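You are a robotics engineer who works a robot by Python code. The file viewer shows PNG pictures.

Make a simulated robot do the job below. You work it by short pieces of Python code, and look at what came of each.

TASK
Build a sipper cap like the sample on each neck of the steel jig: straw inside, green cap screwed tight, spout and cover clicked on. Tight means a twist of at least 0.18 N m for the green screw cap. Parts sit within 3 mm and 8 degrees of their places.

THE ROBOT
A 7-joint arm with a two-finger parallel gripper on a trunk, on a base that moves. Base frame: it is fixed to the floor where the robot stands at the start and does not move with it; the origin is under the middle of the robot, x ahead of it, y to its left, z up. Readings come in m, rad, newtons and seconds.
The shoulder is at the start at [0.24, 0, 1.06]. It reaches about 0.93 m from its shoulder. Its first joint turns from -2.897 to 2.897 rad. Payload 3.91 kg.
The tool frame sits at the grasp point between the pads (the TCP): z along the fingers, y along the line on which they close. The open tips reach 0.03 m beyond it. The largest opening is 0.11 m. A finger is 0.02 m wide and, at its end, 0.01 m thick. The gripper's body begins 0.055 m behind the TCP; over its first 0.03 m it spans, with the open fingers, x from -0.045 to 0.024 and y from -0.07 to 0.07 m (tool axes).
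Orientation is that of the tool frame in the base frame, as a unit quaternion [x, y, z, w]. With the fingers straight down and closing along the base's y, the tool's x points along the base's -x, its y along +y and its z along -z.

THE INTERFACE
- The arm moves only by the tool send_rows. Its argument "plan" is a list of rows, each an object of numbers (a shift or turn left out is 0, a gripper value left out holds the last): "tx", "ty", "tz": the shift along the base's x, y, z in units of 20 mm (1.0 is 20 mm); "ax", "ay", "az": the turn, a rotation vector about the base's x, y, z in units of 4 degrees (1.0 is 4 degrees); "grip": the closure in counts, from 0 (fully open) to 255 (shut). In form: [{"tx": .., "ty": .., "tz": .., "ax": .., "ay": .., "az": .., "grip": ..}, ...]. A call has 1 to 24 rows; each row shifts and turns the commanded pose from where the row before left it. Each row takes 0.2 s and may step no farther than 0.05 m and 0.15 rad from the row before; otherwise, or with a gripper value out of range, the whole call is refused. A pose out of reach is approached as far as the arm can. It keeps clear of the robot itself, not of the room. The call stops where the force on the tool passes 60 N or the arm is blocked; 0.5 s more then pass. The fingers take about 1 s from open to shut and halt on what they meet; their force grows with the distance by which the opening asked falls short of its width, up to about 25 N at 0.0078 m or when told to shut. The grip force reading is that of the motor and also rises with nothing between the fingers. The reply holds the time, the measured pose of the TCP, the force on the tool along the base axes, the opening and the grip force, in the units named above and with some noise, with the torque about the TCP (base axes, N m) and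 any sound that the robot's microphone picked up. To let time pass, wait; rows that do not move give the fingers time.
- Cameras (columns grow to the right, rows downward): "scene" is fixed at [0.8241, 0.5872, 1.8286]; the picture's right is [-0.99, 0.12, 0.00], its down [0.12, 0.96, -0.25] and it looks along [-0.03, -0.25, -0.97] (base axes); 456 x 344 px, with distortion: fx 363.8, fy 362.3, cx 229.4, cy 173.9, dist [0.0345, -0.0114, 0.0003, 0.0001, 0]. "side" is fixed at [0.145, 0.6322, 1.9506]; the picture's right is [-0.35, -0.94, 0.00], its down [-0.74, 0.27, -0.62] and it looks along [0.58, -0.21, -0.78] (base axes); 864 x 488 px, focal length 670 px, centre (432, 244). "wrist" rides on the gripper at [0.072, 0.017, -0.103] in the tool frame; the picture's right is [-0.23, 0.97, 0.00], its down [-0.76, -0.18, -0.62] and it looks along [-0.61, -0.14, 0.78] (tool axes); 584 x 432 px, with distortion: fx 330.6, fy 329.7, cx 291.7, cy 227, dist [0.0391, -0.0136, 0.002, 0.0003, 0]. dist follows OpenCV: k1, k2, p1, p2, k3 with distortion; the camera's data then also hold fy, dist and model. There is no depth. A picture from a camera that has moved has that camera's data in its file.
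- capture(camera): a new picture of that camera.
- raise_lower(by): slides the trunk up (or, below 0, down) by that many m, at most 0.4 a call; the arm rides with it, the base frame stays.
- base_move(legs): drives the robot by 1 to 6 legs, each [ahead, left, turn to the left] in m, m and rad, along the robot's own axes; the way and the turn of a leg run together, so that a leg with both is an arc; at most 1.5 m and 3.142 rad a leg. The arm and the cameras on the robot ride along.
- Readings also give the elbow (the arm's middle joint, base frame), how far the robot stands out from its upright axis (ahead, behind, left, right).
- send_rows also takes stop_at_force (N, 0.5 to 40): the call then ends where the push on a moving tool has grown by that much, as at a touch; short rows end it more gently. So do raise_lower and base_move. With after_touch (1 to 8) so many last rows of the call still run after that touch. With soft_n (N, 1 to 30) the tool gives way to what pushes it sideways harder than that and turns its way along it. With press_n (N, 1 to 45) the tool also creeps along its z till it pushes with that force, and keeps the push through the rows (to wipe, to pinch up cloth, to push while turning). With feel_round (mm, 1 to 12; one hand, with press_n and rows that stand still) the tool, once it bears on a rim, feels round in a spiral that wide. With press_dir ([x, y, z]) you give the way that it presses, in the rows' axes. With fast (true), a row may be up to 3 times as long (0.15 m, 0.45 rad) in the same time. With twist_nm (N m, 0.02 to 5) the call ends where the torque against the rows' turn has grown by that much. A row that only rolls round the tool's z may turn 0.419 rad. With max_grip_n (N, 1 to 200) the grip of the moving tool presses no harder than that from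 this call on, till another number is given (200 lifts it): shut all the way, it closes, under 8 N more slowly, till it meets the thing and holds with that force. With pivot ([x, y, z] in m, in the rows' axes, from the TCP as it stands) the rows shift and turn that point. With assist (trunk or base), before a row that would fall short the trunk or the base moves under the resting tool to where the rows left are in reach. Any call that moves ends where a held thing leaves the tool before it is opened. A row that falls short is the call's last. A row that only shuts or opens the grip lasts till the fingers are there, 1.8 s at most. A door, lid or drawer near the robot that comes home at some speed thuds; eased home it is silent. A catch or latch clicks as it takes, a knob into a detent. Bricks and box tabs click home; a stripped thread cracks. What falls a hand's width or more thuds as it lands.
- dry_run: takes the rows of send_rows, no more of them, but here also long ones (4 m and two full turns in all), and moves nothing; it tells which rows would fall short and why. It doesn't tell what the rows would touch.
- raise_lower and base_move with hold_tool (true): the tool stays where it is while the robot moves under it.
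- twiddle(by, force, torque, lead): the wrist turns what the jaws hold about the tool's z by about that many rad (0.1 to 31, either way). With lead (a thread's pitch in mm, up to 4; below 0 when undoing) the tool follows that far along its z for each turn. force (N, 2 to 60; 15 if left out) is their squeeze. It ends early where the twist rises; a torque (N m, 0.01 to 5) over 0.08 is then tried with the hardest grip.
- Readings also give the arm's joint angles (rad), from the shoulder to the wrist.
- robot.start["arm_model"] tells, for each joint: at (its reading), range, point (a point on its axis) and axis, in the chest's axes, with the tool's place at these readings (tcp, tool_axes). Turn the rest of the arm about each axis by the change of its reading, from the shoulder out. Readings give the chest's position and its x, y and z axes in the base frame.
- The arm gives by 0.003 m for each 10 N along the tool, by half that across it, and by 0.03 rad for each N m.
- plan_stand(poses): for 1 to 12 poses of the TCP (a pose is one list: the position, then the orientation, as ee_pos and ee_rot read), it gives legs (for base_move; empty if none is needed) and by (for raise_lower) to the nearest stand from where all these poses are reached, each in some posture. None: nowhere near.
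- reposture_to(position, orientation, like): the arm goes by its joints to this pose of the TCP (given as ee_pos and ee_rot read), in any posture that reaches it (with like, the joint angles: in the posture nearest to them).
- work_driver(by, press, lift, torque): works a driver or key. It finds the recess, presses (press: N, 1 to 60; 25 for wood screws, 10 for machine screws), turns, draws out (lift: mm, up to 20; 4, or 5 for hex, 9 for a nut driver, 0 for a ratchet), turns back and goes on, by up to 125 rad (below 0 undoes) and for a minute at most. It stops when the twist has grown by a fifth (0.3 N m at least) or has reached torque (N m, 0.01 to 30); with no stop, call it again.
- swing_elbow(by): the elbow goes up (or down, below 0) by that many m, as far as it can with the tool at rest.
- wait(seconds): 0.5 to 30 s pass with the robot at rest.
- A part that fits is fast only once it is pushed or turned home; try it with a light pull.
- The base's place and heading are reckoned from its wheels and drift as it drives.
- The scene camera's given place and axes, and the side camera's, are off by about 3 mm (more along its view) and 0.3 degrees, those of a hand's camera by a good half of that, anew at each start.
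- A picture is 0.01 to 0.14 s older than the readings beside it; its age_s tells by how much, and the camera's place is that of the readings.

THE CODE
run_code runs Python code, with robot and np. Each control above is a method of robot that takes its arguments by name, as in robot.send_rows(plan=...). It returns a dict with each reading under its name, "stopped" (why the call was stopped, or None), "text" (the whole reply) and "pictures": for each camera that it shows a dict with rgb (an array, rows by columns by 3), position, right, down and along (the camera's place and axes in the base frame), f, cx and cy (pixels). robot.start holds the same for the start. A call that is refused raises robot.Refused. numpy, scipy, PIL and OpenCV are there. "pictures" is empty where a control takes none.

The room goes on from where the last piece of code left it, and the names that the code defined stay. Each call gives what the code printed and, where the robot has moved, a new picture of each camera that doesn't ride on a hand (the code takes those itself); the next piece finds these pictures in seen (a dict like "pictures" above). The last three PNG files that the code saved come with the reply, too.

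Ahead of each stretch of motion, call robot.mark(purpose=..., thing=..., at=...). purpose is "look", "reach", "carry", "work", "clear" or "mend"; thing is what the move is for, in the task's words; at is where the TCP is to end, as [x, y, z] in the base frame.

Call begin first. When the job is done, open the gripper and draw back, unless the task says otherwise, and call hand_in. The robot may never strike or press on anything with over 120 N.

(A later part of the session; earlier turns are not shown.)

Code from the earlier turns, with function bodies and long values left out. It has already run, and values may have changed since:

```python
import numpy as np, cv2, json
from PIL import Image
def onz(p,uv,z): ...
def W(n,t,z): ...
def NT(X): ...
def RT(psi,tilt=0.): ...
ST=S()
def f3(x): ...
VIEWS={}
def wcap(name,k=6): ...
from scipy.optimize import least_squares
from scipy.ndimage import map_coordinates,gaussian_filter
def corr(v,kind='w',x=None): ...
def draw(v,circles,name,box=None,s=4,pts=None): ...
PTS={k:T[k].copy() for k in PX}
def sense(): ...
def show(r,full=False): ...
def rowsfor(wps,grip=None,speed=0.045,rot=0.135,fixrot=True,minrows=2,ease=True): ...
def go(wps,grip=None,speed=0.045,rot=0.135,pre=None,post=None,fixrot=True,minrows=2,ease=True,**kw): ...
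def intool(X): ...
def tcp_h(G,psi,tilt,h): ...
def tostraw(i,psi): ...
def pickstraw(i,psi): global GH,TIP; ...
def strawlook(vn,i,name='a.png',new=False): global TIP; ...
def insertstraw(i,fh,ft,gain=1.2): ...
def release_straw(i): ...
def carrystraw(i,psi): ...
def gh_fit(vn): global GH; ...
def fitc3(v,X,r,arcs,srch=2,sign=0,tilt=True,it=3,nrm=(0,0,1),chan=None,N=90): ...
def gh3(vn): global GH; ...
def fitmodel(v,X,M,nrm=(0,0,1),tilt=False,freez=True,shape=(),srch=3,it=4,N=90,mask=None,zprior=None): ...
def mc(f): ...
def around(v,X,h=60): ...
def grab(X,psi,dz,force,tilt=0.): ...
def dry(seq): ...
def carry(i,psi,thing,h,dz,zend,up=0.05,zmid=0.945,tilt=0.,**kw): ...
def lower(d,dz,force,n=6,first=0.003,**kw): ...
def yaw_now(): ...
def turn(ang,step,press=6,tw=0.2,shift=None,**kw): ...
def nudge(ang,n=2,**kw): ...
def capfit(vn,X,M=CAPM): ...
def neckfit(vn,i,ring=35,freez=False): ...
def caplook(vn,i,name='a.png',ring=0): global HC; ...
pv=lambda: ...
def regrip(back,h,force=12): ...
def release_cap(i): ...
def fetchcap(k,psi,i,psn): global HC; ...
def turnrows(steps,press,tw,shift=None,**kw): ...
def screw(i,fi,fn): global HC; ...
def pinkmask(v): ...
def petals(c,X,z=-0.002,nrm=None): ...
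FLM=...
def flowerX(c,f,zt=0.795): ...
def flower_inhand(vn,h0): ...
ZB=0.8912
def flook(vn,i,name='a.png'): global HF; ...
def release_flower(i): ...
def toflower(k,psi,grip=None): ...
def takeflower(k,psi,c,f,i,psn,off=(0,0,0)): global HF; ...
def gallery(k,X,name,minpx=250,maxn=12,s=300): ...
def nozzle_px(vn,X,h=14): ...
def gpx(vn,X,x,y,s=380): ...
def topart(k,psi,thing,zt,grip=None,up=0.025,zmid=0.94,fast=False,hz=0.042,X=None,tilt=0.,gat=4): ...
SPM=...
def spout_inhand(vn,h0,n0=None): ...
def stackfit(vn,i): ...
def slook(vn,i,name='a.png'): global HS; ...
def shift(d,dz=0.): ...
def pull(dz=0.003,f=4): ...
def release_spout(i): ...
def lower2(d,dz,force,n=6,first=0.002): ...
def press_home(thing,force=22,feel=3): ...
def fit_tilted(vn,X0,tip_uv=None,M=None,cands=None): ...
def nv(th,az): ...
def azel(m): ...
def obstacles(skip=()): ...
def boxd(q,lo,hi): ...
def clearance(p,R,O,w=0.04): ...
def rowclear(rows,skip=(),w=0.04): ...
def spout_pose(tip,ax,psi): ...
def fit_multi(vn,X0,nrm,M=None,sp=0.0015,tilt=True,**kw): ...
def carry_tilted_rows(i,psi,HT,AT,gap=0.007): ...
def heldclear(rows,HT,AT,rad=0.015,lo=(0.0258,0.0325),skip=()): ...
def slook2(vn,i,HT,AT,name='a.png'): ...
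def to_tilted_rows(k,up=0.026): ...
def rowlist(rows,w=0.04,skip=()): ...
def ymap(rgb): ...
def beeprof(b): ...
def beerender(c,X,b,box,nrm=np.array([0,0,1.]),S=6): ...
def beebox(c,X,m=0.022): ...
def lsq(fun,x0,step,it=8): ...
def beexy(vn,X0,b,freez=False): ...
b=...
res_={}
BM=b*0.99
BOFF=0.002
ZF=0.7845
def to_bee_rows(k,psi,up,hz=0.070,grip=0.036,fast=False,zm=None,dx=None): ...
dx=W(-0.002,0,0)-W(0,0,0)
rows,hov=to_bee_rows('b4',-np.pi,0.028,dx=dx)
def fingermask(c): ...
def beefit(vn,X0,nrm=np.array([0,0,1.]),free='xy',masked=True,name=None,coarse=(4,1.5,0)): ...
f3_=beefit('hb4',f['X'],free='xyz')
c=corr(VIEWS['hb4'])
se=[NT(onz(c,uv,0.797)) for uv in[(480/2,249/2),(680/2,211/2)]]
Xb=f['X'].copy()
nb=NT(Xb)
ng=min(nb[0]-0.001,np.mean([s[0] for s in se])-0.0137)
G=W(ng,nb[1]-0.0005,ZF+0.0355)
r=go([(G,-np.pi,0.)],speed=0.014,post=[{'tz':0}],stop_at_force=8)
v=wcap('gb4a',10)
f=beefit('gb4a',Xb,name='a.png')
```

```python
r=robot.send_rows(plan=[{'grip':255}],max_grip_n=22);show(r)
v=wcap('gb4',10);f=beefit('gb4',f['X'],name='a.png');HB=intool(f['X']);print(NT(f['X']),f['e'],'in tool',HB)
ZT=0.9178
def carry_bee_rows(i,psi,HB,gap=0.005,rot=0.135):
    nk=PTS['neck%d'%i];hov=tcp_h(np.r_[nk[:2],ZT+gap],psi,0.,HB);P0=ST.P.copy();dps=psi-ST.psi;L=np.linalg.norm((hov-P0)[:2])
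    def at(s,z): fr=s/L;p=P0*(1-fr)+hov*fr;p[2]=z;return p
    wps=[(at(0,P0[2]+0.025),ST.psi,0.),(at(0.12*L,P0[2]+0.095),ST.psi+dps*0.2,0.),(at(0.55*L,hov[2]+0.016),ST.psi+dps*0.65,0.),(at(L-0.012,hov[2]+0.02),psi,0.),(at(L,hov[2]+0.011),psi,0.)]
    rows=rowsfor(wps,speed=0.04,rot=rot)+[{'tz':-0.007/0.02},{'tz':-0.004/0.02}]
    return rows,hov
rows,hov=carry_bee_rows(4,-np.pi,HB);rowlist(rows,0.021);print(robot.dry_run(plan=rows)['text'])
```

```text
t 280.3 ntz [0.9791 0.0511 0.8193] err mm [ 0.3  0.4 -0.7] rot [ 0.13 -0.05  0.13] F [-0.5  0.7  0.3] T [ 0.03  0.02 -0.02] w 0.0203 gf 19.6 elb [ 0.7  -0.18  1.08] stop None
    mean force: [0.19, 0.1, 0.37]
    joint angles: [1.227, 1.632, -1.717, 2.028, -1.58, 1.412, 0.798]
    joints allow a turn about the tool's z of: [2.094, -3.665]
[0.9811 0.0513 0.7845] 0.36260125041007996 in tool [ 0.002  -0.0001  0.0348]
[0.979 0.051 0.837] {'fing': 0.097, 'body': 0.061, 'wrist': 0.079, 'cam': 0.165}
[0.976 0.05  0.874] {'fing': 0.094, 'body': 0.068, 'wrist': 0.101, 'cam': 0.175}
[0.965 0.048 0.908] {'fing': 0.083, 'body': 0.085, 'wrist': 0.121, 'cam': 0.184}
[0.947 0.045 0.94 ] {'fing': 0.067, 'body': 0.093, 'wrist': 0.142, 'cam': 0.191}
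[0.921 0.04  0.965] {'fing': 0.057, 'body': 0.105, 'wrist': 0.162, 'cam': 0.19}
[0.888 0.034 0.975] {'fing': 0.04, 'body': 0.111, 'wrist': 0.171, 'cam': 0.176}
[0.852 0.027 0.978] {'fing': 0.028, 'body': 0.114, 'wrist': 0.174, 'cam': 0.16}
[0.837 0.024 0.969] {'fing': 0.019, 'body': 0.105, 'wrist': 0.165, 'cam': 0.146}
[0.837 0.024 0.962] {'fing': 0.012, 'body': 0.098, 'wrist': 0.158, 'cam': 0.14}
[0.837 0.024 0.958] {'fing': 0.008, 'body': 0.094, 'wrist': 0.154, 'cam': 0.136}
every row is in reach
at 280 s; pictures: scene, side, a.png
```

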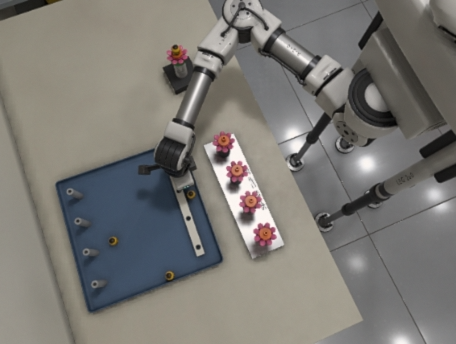

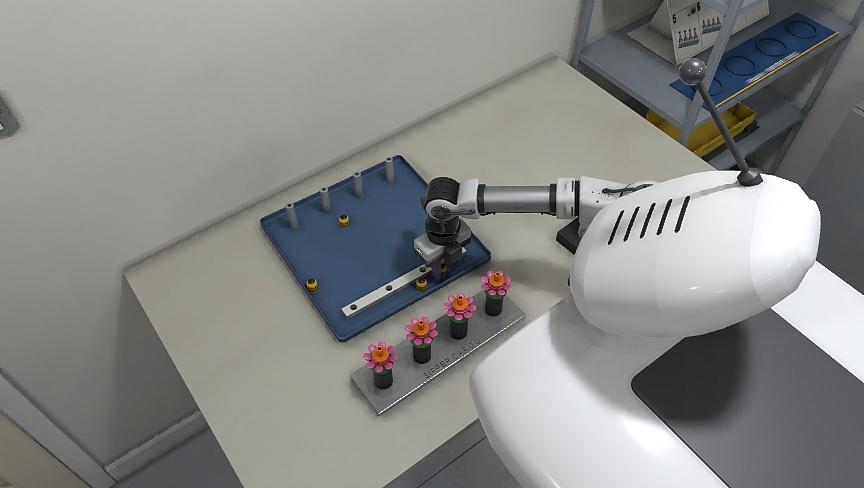

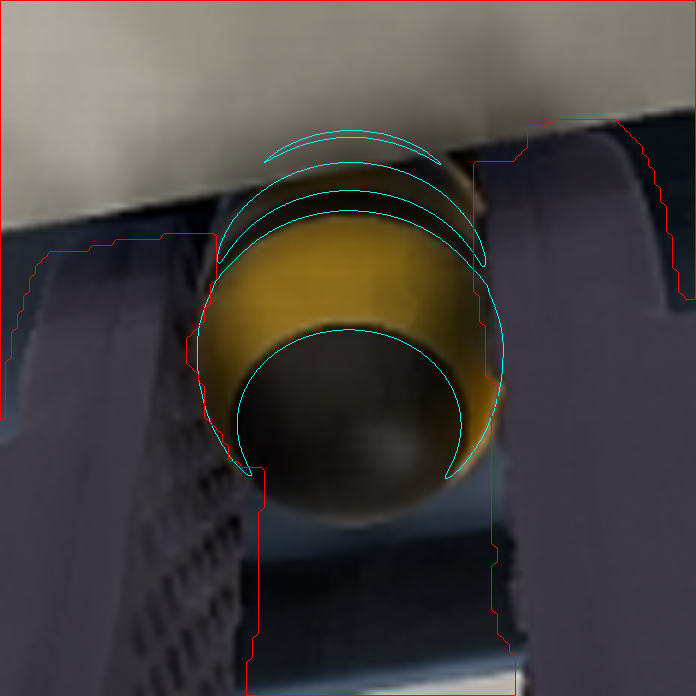

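```python
robot.mark(purpose='carry',thing='cover',at=f3(hov-[0,0,0.023]))
r=robot.send_rows(plan=rows);ST.p=hov;ST.psi=-np.pi;show(r)
def blook(vn,i,HB,name='a.png',fit=True):
    v=wcap(vn,10);ax=-ST.Ra.apply([0,0,1]);X0=ST.P+ST.Ra.apply(HB)
    f=beefit(vn,X0,ax,name='b.png',coarse=(1.5,0));c,fn=stackfit(vn,i)
    c,fs=capfit(vn,np.r_[fn['X'][:2],ZT],SPM[1:2]+SPM[3:]) if False else (c,None)
    print('in tool',intool(f['X']),round(f['e'],3),'neck',NT(fn['X']),round(fn['rms'],2),fn['ns'],'cover - nozzle',np.round(NT(f['X']-np.r_[fn['X'][:2],ZT])*1000,1),'by HB',np.round(NT(X0-np.r_[fn['X'][:2],ZT])*1000,1))
    top=np.r_[fn['X'][:2],ZT]
    draw(c,[mc(fn)[0],mc(fn)[3],(top-[0,0,0.0189],0.015),(top-[0,0,0.0258],0.015),(f['X'],0.0108,ax)],name,(200,20,390,230),5);return f,fn,top-f['X']
f,fn,d=blook('cb4',4,HB)
```

```text
t 282.6 ntz [0.8351 0.0251 0.9581] err mm [-2.1  0.6  0.5] rot [-0.45  0.12 -0.02] F [-0.2  0.2 -0.1] T [-0.05 -0.03 -0.02] w 0.0203 gf 19.2 elb [ 0.56 -0.2   1.15] stop None
    joint angles: [1.648, 1.785, -1.311, 2.4, -1.239, 1.59, 0.785]
    joints allow a turn about the tool's z of: [1.222, -3.84]
in tool [0.0022 0.     0.0348] 0.286 neck [0.8387 0.0242 0.8749] 0.35 [23, 5, 2, 6] cover - nozzle [-1.4  0.6  5.5] by HB [-1.6  0.7  5.5]
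at 283 s; pictures: scene, side, b.png, a.png
```

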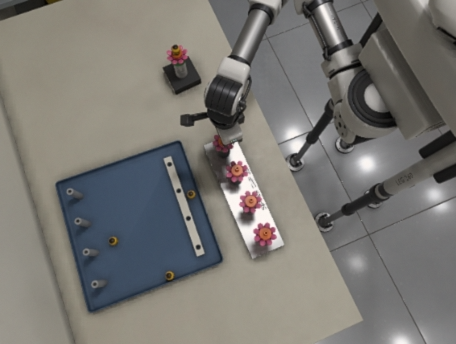

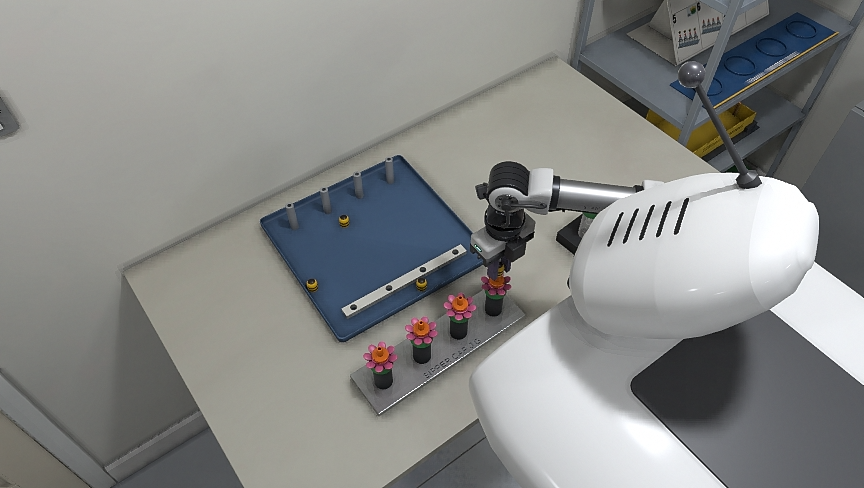

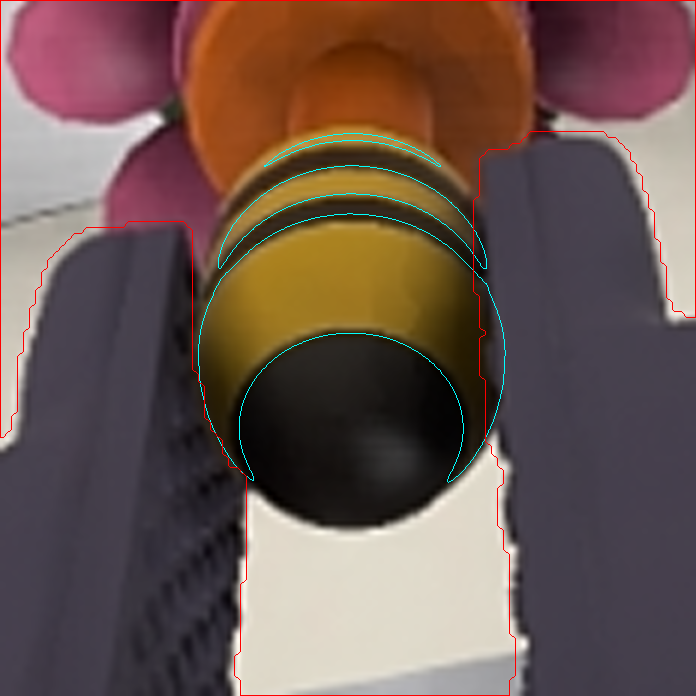

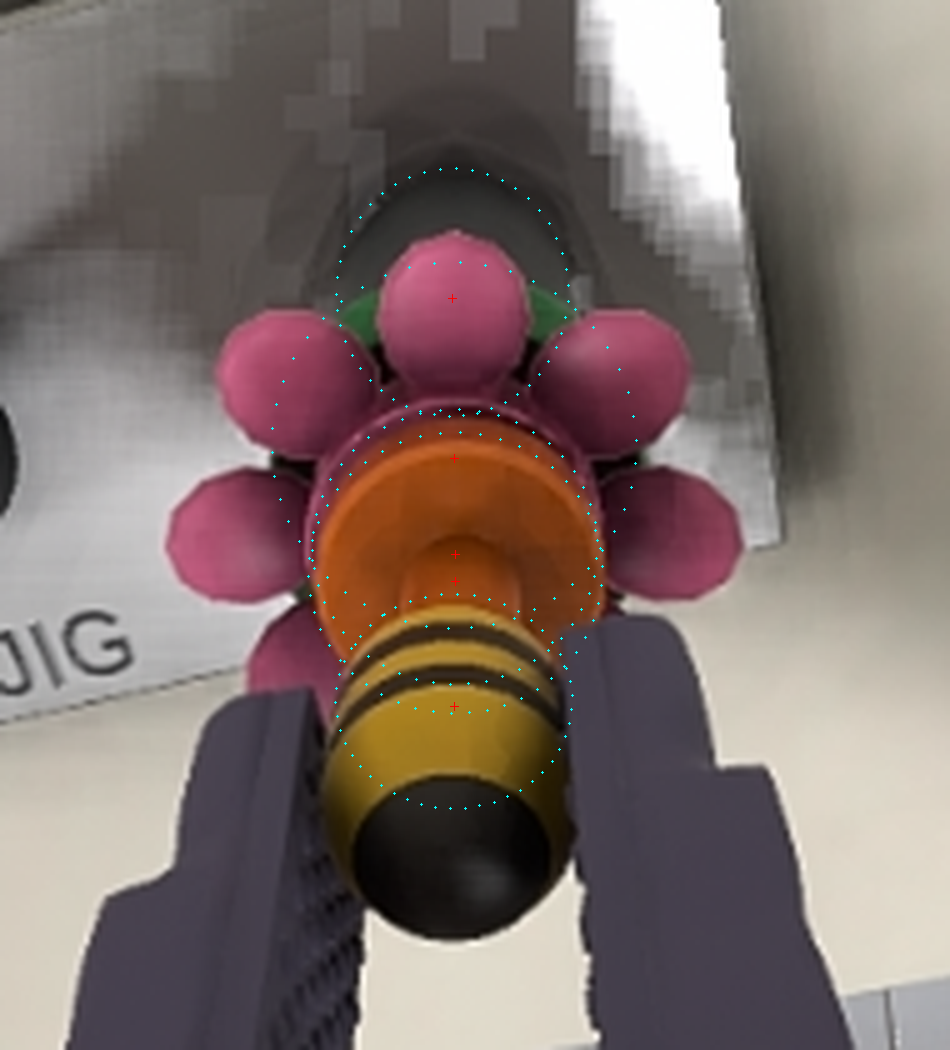

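```python
DISC=[dict(dz=-0.0189,r=0.015,arcs=[(0,55)],sign=-1),dict(dz=-0.0189,r=0.015,arcs=[(105,12),(-105,12)],chan=[1,0,-1],sign=-1),dict(dz=-0.0258,r=0.015,arcs=[(0,65)],chan=[1,0,-1],sign=-1)]
def discfit(vn,i,X0=None,M=None):
    c=corr(VIEWS[vn]);X0=np.r_[PTS['neck%d'%i][:2],ZT] if X0 is None else X0;best=None;mask=~fingermask(c)
    for a in(-1,0,1):
        for b_ in(-1,0,1):
            f=fitmodel(c,X0+np.array([a,b_,0])*0.0012,M or DISC,freez=False,srch=2.5,mask=mask,N=140)
            if f and(best is None or f['inl']>best['inl']): best=f
    return c,best
c,fd=discfit('cb4',4);print(NT(fd['X']),fd['rms'],fd['inl'],fd['ns'],'cover - nozzle',np.round(NT(f['X']-fd['X'])*1000,1))
for vn,i in[('do4',4),('do2',2),('do3',3),('do1',1)]:
    c_,g=discfit(vn,i);c_,g2=capfit(vn,np.r_[PTS['neck%d'%i][:2],ZT],SPM);c_,g3=stackfit(vn,i);print(vn,NT(g['X']),g['inl'],NT(g2['X']),NT(g3['X']))
# edge model of the cover
BE=[dict(dz=0.0,r=0.0103,arcs=[(0,35)],chan=[0,1,-0.3],sign=-1),dict(dz=0.0260,r=0.0078,arcs=[(0,75)],chan=[1,1,0],sign=1),dict(dz=0.0149,r=0.0106,arcs=[(0,45)],chan=[1,1,0],sign=-1)]
draw(c,mc(fd)+[(f['X']+f['nrm']*m['dz'],m['r'],f['nrm']) for m in BE],'a.png',(230,80,350,215),8);
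```

```text
[0.8377 0.0238 0.9178] 0.2041339342359651 88 [41, 12, 43] cover - nozzle [-0.5  0.9  5.5]
do4 [0.8388 0.0261 0.9178] 88 [0.8389 0.026  0.918 ] [0.8385 0.0262 0.8749]
do2 [0.8379 0.2044 0.9178] 96 [0.8378 0.2043 0.9173] [0.838  0.2044 0.8749]
do3 [0.8369 0.1139 0.9178] 104 [0.8371 0.1143 0.9189] [0.8369 0.1142 0.8749]
do1 [0.8366 0.295  0.9178] 90 [0.8366 0.295  0.9178] [0.8364 0.2952 0.8749]
at 283 s; pictures: a.png
```

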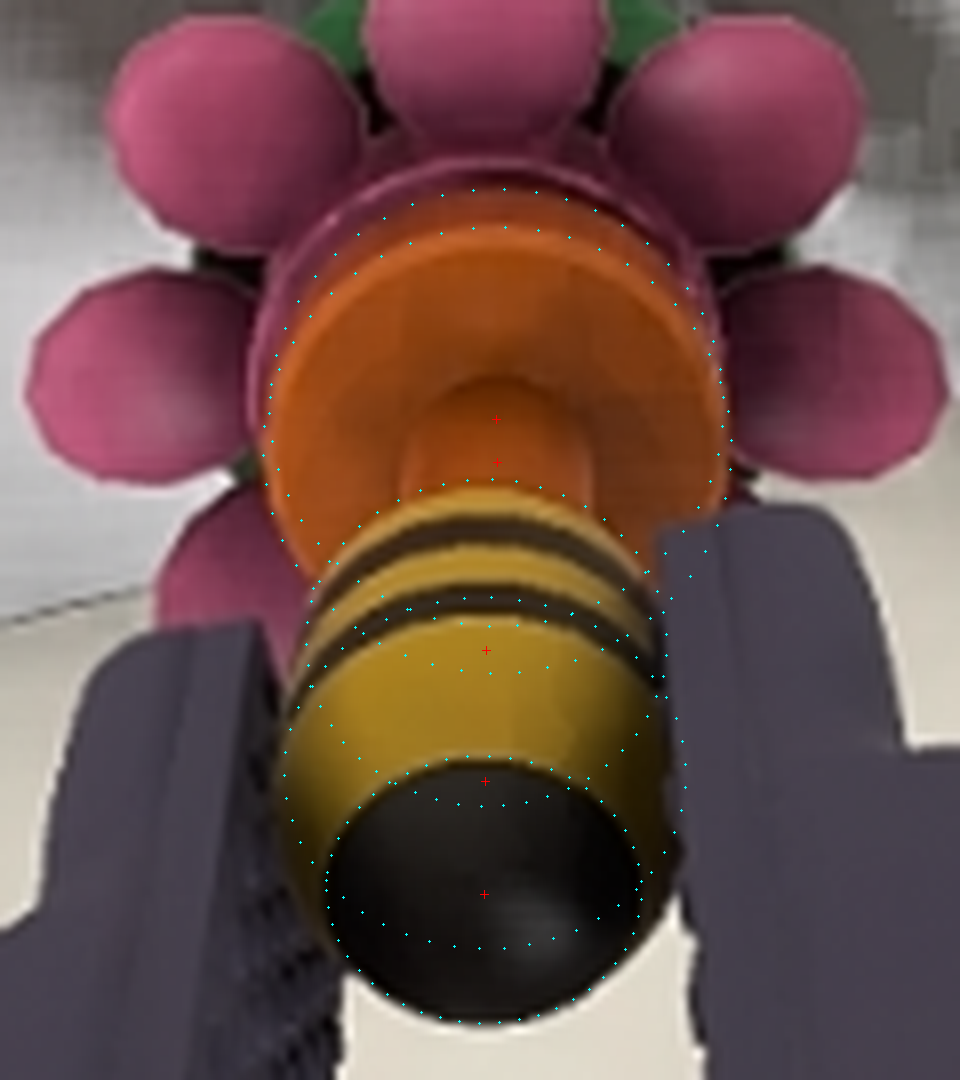

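```python
def blook(vn,i,HB,name='a.png'):
    v=wcap(vn,10);ax=-ST.Ra.apply([0,0,1]);X0=ST.P+ST.Ra.apply(HB)
    f=beefit(vn,X0,ax,coarse=(1.5,0));c,fd=discfit(vn,i);c,fn=stackfit(vn,i)
    print('in tool',intool(f['X']),round(f['e'],3),'disc',NT(fd['X']),round(fd['rms'],2),fd['inl'],'neck',NT(fn['X']),round(fn['rms'],2),fn['ns'],'cover - nozzle',np.round(NT(f['X']-fd['X'])*1000,1),'by HB',np.round(NT(X0-fd['X'])*1000,1))
    draw(c,mc(fd)[::2]+[(f['X']+f['nrm']*m['dz'],m['r'],f['nrm']) for m in BE[:2]],name,(215,60,365,220),6);return f,fd,fd['X']-f['X']
d=fd['X']-f['X']
robot.mark(purpose='work',thing='cover',at=f3(ST.P+d-[0,0,0.0178]))
r=lower2(d*0.7,0.026,10,n=9)
f,fd,d=blook('sb4',4,HB)
```

```text
t 284.9 ntz [0.8378 0.0249 0.9338] err mm [2.3 0.5 1.7] rot [-0.35 -0.08  0.02] F [ 0.3 -2.3  6.5] T [ 0.02 -0.01  0.02] w 0.0203 gf 19.0 elb [ 0.56 -0.21  1.14] stop None
    joint angles: [1.646, 1.759, -1.381, 2.419, -1.309, 1.557, 0.791]
    joints allow a turn about the tool's z of: [1.745, -3.84]
    heard: snap
in tool [0.0022 0.     0.0348] 0.277 disc [0.8396 0.0249 0.9178] 0.2 71 neck [0.84   0.0246 0.8749] 0.33 [25, 5, 7, 9] cover - nozzle [  0.4  -0.2 -18.8] by HB [  0.2  -0.1 -18.8]
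at 285 s; pictures: scene, side, a.png
```

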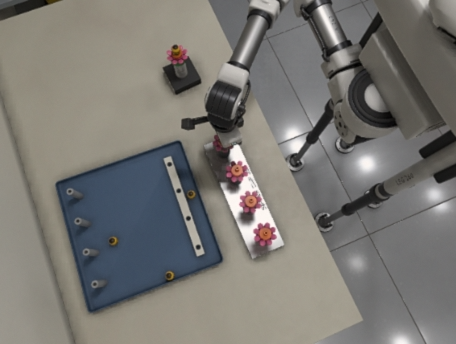

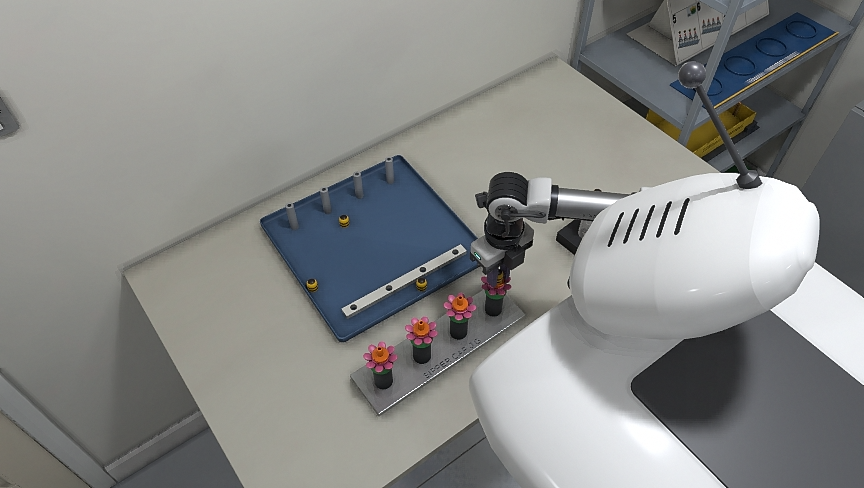

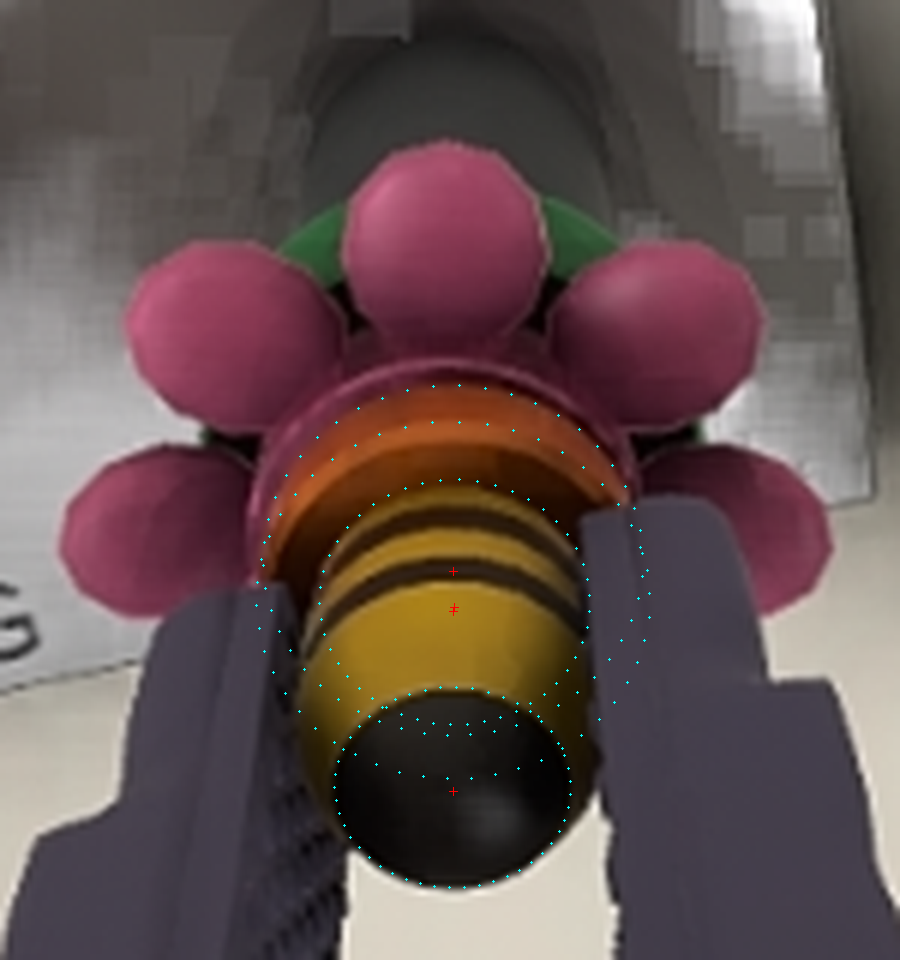

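```python
robot.mark(purpose='work',thing='cover',at=f3(ST.P+[0,0,0.001]))
r=pull(0.0031,11)
f,fd,d=blook('pb4',4,HB)
```

```text
t 286.1 ntz [0.8379 0.025  0.9339] err mm [ 0.1  0.  -3. ] rot [-0.32  0.04  0.05] F [-0.3  0.1  0.3] T [0.04 0.01 0.03] w 0.0203 gf 19.3 elb [ 0.56 -0.21  1.14] stop None
    mean force: [0.09, -0.67, -0.27]
    joint angles: [1.646, 1.761, -1.381, 2.417, -1.307, 1.557, 0.791]
    joints allow a turn about the tool's z of: [1.571, -3.84]
rose mm 0.1
in tool [0.0022 0.     0.0348] 0.271 disc [0.8396 0.0249 0.9178] 0.18 71 neck [0.8397 0.025  0.8749] 0.1 [32, 5, 4, 14] cover - nozzle [  0.4  -0.2 -18.7] by HB [  0.2  -0.1 -18.7]
at 286 s; pictures: scene, side, a.png
```

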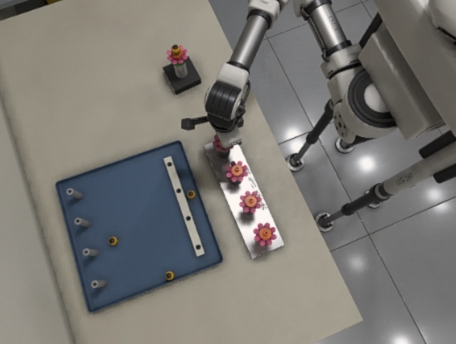

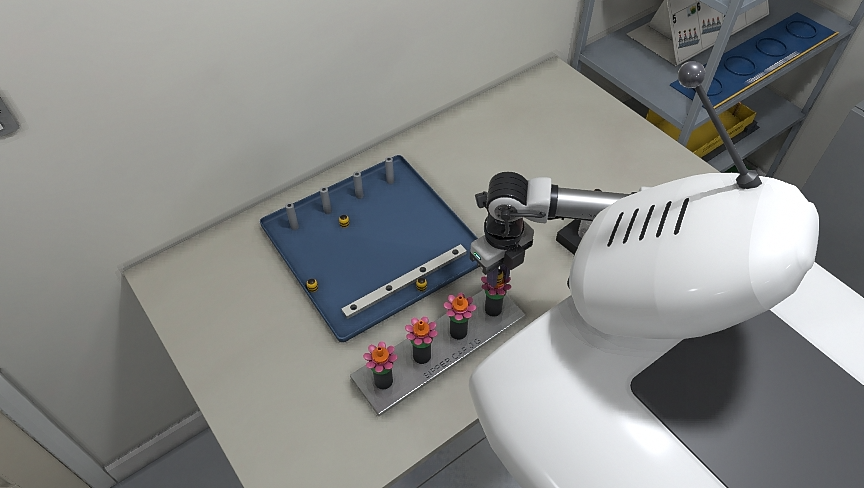

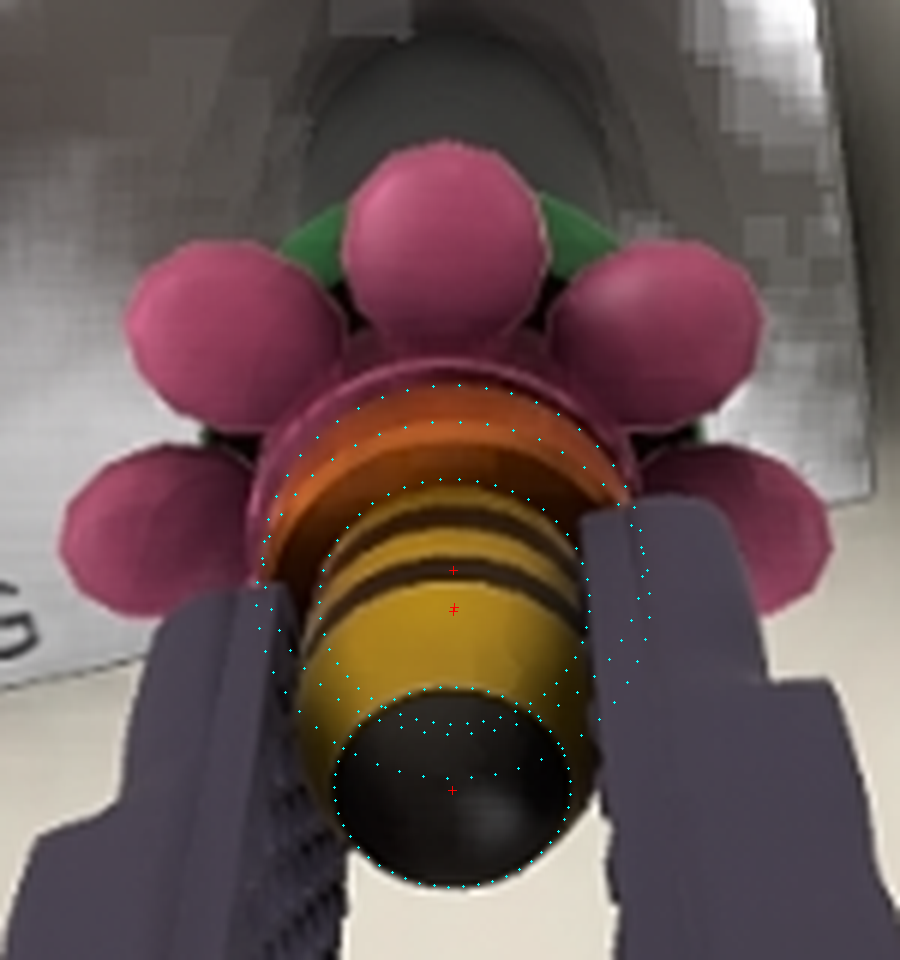

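```python
r=pull(0.003,3)
f,fd,d=blook('pb4b',4,HB)
```

```text
t 287.2 ntz [0.8379 0.0238 0.9345] err mm [ 0.  -1.2 -2.4] rot [-0.44 -0.06  0.03] F [-1.1 -0.9  2.8] T [-0.02 -0.01 -0.01] w 0.0203 gf 19.2 elb [ 0.56 -0.2   1.14] stop stopped in row 3: the force on the tool changed by as much as was asked; the commanded pose now lies on the row's line, as far along as the tool got
    joint angles: [1.644, 1.763, -1.379, 2.417, -1.306, 1.559, 0.791]
    joints allow a turn about the tool's z of: [1.571, -3.84]
    heard: pop
    stopped in row 3: the force on the tool changed by as much as was asked; the commanded pose now lies on the row's line, as far along as the tool got
rose mm 0.6
in tool [0.0022 0.     0.0348] 0.278 disc [0.8395 0.0237 0.9178] 0.09 76 neck [0.8399 0.0238 0.8749] 0.21 [23, 5, 1, 13] cover - nozzle [  0.6  -0.2 -18.1] by HB [  0.4  -0.1 -18.1]
at 287 s; pictures: scene, side, a.png
```

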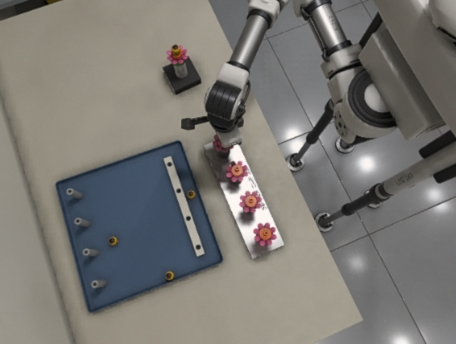

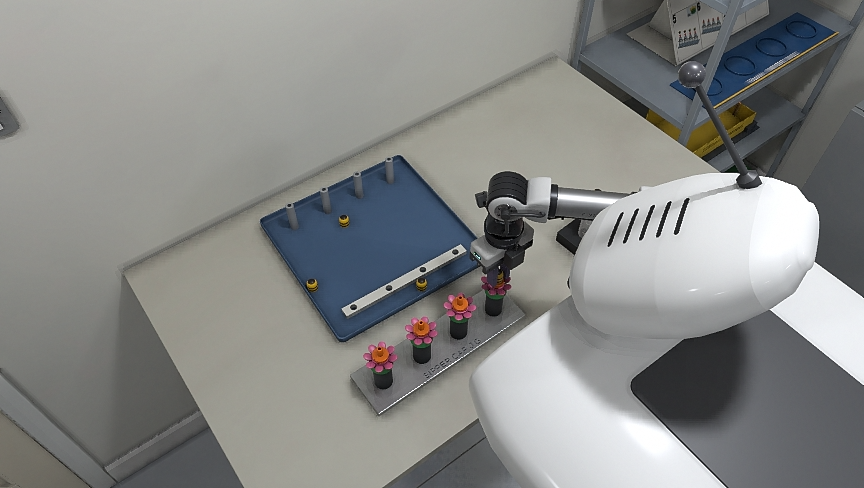

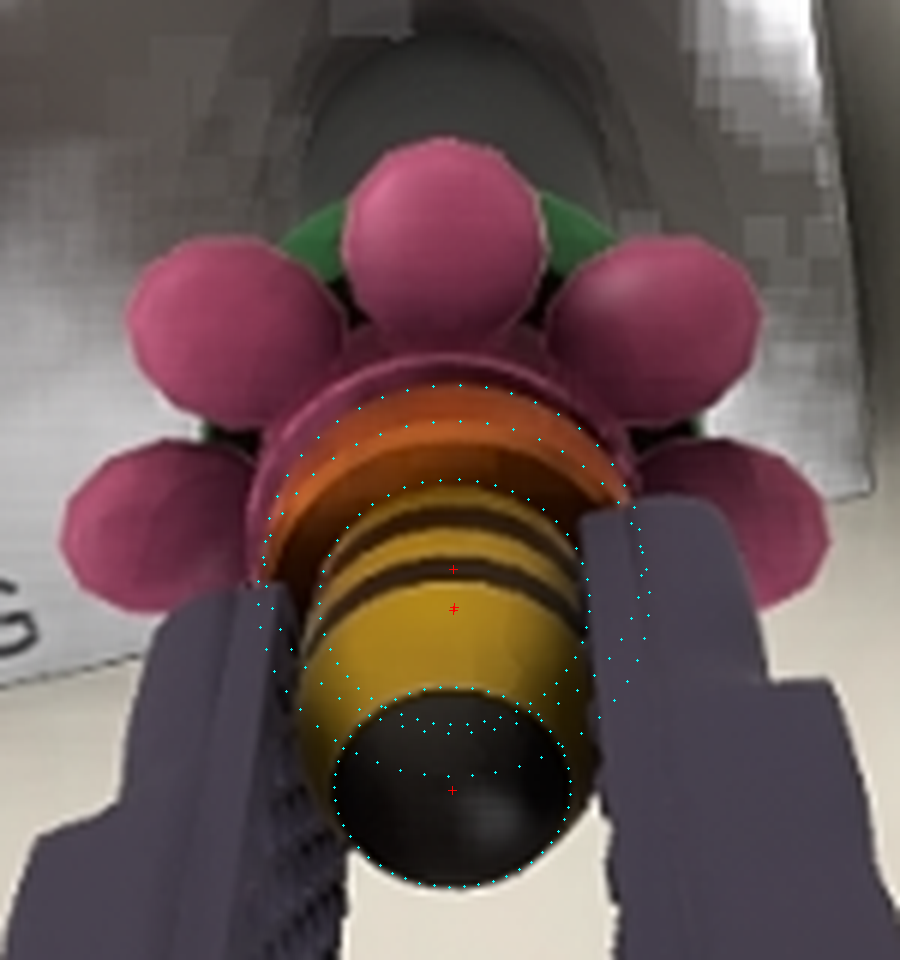

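```python
print(r['text'])
A=VIEWS['pb4']['rgb'];Bq=VIEWS['pb4b']['rgb'];S_=VIEWS['sb4']['rgb']
def shiftof(A,B,box):
    a=cv2.cvtColor(A[box[1]:box[3],box[0]:box[2]].astype(np.float32),cv2.COLOR_RGB2GRAY);g=cv2.cvtColor(B.astype(np.float32),cv2.COLOR_RGB2GRAY)
    def res(x):
        M=np.float32([[1,0,-(box[0]+x[0])],[0,1,-(box[1]+x[1])]]);w=map_coordinates(g,np.mgrid[box[1]:box[3],box[0]:box[2]]+np.array([x[1],x[0]])[:,None,None],order=3)
        return ((w-w.mean())/w.std()-(a-a.mean())/a.std()).ravel()
    return np.round(least_squares(res,[0.01,0.01],diff_step=None).x,2)
from scipy.ndimage import map_coordinates
for nm,box in dict(petal=(270,80,310,105),petalL=(222,125,255,165),disc=(275,127,305,138),cover=(275,142,305,180),ring=(275,116,305,124),jig=(205,150,240,185)).items(): print(nm,shiftof(A,Bq,box),shiftof(S_,A,box))
ims=[cv2.resize(np.clip(x[105:160,250:335],0,255).astype(np.uint8),None,fx=10,fy=10,interpolation=cv2.INTER_CUBIC) for x in(A,Bq)]
Image.fromarray(np.vstack(ims)).save('a.png')
```

```text
t: 287.2
ee_pos: [0.7976, 0.2543, 0.9339]
ee_rot: [0.99, 0.139, 0.0, 0.005]
wrist_force: [-0.8, -1.2, 2.8]
ft_torque: [-0.02, -0.02, -0.01]
gripper_width: 0.0203
grip_force: 19.2
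joint angles: [1.644, 1.763, -1.379, 2.417, -1.306, 1.559, 0.791]
elbow: [0.5952, -0.0405, 1.1366]
joints allow a turn about the tool's z of: [1.571, -3.84]
trunk travel left (down, up): [-0.575, 0.107]
robot x, y, heading: [0.2557, 0.2251, 0.279]
stands out: [0.627, 0.34, 0.34, 0.428]
chest position: [0.3913, 0.2651, 1.0605]
chest axes: [[0.9608, 0.2772, 0.0001], [-0.2772, 0.9608, 0.0], [-0.0001, 0.0, 1.0]]
heard: pop
stopped in row 3: the force on the tool changed by as much as was asked; the commanded pose now lies on the row's line, as far along as the tool got
petal [-0.2  -0.59] [ 0.01 -0.03]
petalL [ 0.25 -0.74] [ 0.   -0.04]
disc [-0.07 -0.05] [ 0.1 -0. ]
cover [0.03 0.03] [-0.07 -0.07]
ring [-0.09 -0.78] [-0.02 -0.02]
jig [ 0.08 -0.44] [-0.07 -0.27]
at 287 s; pictures: a.png
```

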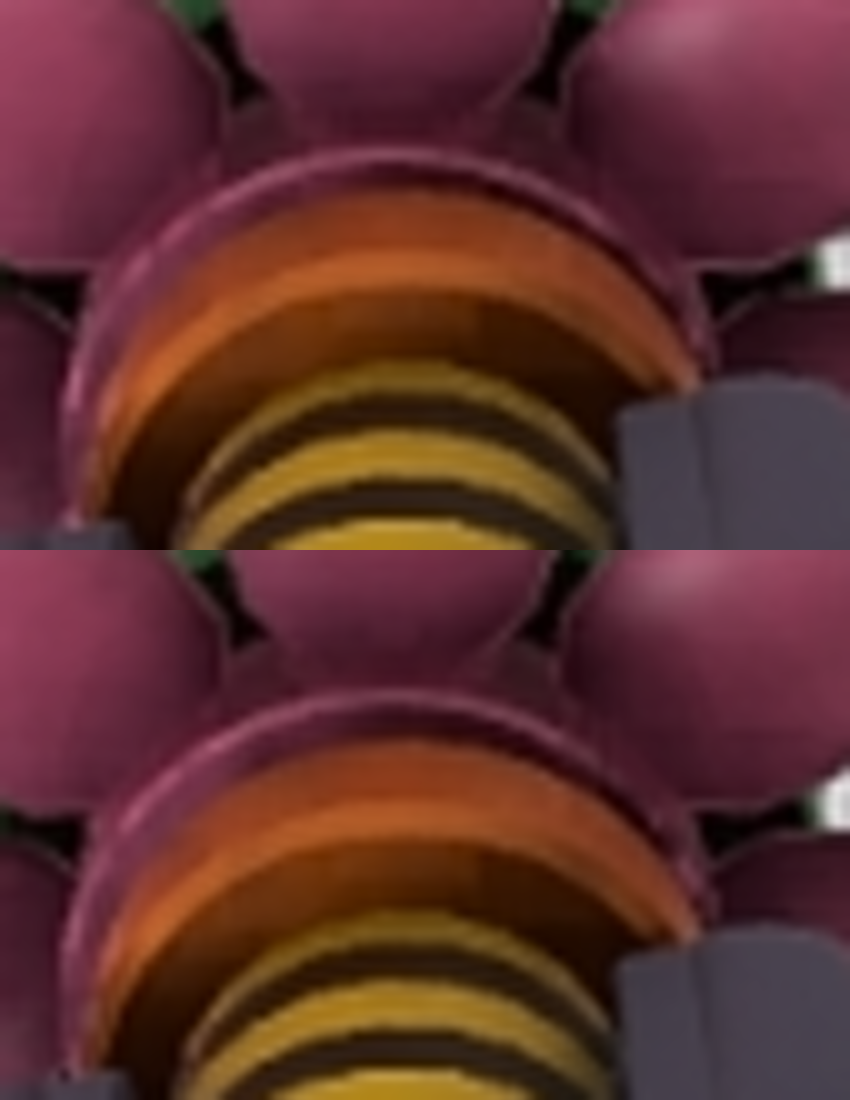

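```python
robot.mark(purpose='mend',thing='spout',at=f3(ST.P+[0,0,0.008]))
r=robot.send_rows(plan=[{'tz':0.003/0.02},{'tz':0.004/0.02},{'tz':0.002/0.02}],stop_at_force=6);ST.p=ST.P+[0,0,0.009];show(r)
v=wcap('mb4',10);zt=ZT+(ST.P[2]-0.9339)
c,fd=discfit('mb4',4,np.r_[fd['X'][:2],zt]);c,fn=stackfit('mb4',4)
print('disc',NT(fd['X']),fd['rms'],fd['inl'],'neck',NT(fn['X']),fn['rms'],fn['ns'])
for nm,box in dict(petal=(270,80,310,105),disc=(275,127,305,138),cover=(275,142,305,180)).items(): print(nm,shiftof(A,v['rgb'],box))
draw(c,mc(fd)[::2]+[mc(fn)[0],mc(fn)[3],(np.r_[fn['X'][:2],ZB],0.016)],'a.png',(215,50,365,220),6);print(FLM)
```

```text
t 288.1 ntz [0.8375 0.025  0.943 ] err mm [-0.4  1.2 -0.5] rot [-0.42 -0.02  0.01] F [-0.2 -0.9 -0.1] T [0.02 0.02 0.02] w 0.0203 gf 18.7 elb [ 0.56 -0.21  1.14] stop None
    joint angles: [1.648, 1.772, -1.354, 2.412, -1.281, 1.569, 0.787]
    joints allow a turn about the tool's z of: [1.396, -3.84]
disc [0.8393 0.0248 0.9269] 0.08135123203375885 61 neck [0.8408 0.0242 0.8749] 0.2798630222973856 [30, 10, 5, 0]
petal [-0.56 -5.81]
disc [-0.25 -0.27]
cover [0.02 0.02]
[{'dz': 0, 'r': 0.01135, 'arcs': [(0, 180)], 'sign': 1}, {'dz': 0, 'r': 0.0161, 'arcs': [(0, 70)], 'sign': -1}, {'dz': -0.0104, 'r': 0.01135, 'arcs': [(180, 45)]}]
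at 288 s; pictures: scene, side, a.png
```

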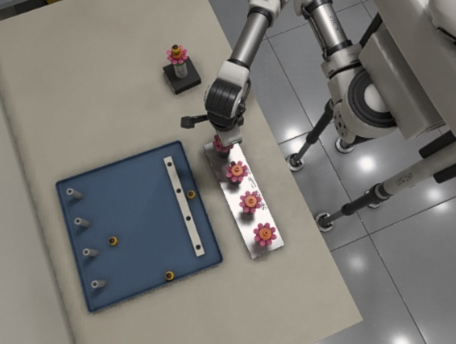

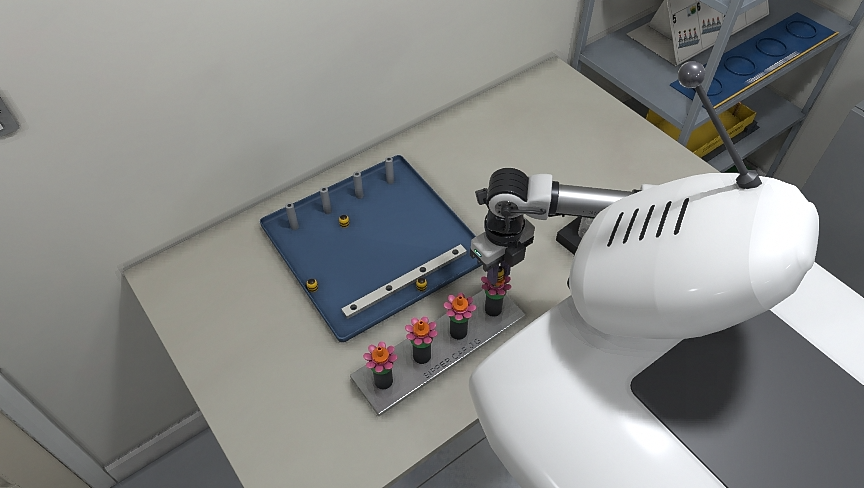

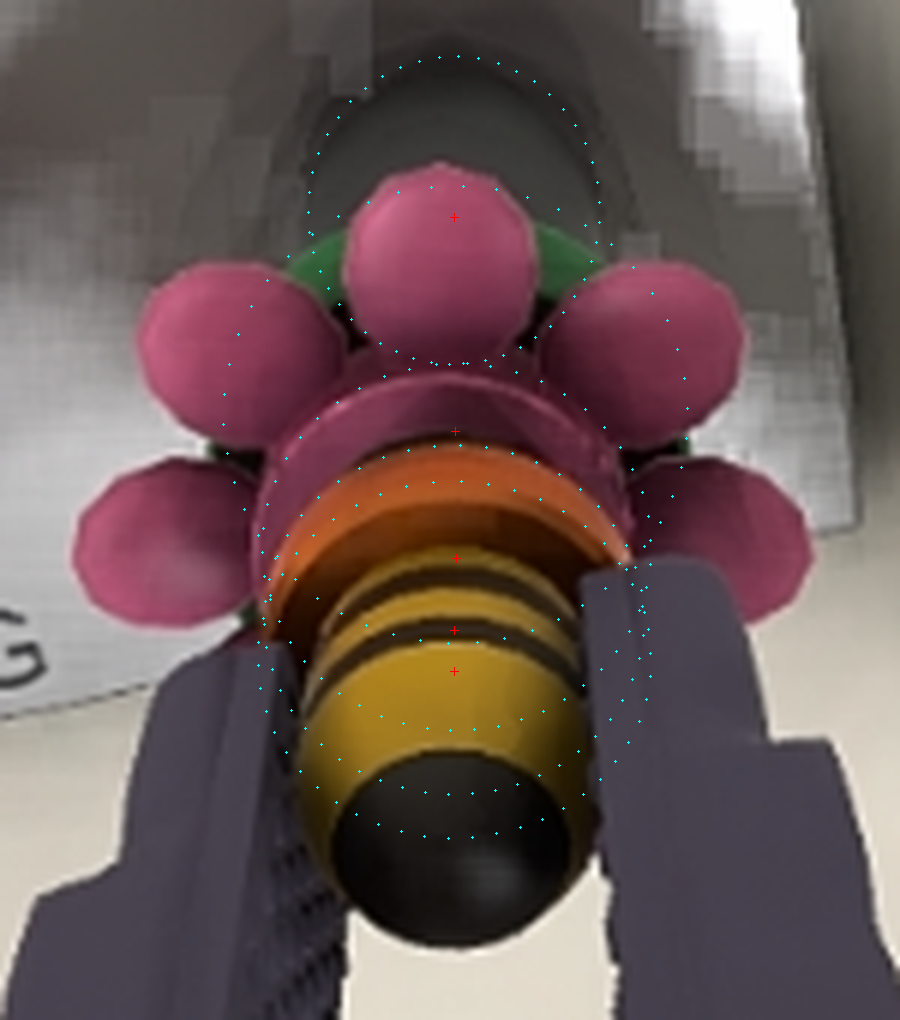

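```python
RING=[dict(dz=0,r=0.0161,arcs=[(0,75)],sign=-1)]
def ringfit(vn,i):
    c=corr(VIEWS[vn]);best=None;X0=np.r_[PTS['neck%d'%i][:2],ZB]
    for a in(-1,0,1):
        for b_ in(-1,0,1):
            f=fitmodel(c,X0+np.array([a,b_,0])*0.001,RING,freez=False,srch=2,mask=~fingermask(c),N=160)
            if f and(best is None or f['inl']>best['inl']): best=f
    return c,best
for vn,z in[('sb4',ZT),('pb4',ZT),('mb4',zt)]:
    c,g=ringfit(vn,4);c,h=discfit(vn,4,np.r_[PTS['neck4'][:2],z]);print(vn,NT(g['X']),g['inl'],round(g['rms'],2),NT(h['X']),'disc-ring',np.round(NT(h['X']-g['X'])*1000,2))
draw(c,mc(g)+mc(h)[::2],'a.png',(230,90,350,190),8);
```

```text
sb4 [0.8404 0.0252 0.8912] 49 0.07 [0.8396 0.0249 0.9178] disc-ring [-0.78 -0.31 26.6 ]
pb4 [0.8404 0.0253 0.8912] 47 0.07 [0.8396 0.0249 0.9178] disc-ring [-0.79 -0.32 26.6 ]
mb4 [0.8403 0.0255 0.8912] 57 0.07 [0.8393 0.0248 0.9269] disc-ring [-0.95 -0.7  35.65]
at 288 s; pictures: a.png
```

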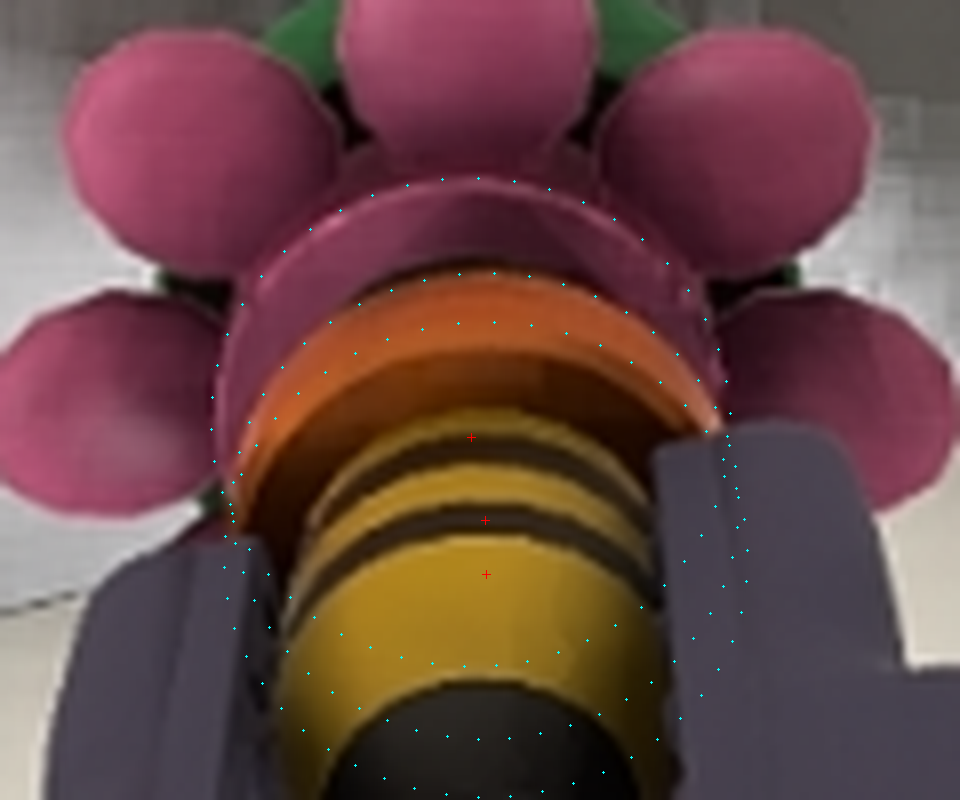

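```python
robot.mark(purpose='mend',thing='spout',at=f3(ST.P-[0,0,0.009]))
r=lower2(W(0,0.0002,0)-W(0,0,0),0.0118,10,n=5)
v=wcap('mb4b',10)
for nm,box in dict(petal=(270,80,310,105),ring=(275,116,305,124),disc=(275,127,305,138),cover=(275,142,305,180)).items(): print(nm,shiftof(A,v['rgb'],box))
draw(corr(v),[],'a.png',(215,60,365,220),6);
```

```text
t 289.6 ntz [0.837  0.0248 0.9326] err mm [-0.5 -0.4  1.5] rot [-0.41 -0.04  0.07] F [ 0.4 -0.   5.8] T [0.01 0.03 0.01] w 0.0203 gf 18.9 elb [ 0.56 -0.21  1.14] stop None
    joint angles: [1.646, 1.763, -1.381, 2.421, -1.309, 1.555, 0.791]
    joints allow a turn about the tool's z of: [1.571, -3.84]
petal [-0.82 -1.14]
ring [-0.44 -0.81]
disc [0.02 0.06]
cover [0.02 0.04]
at 290 s; pictures: scene, side, a.png
```

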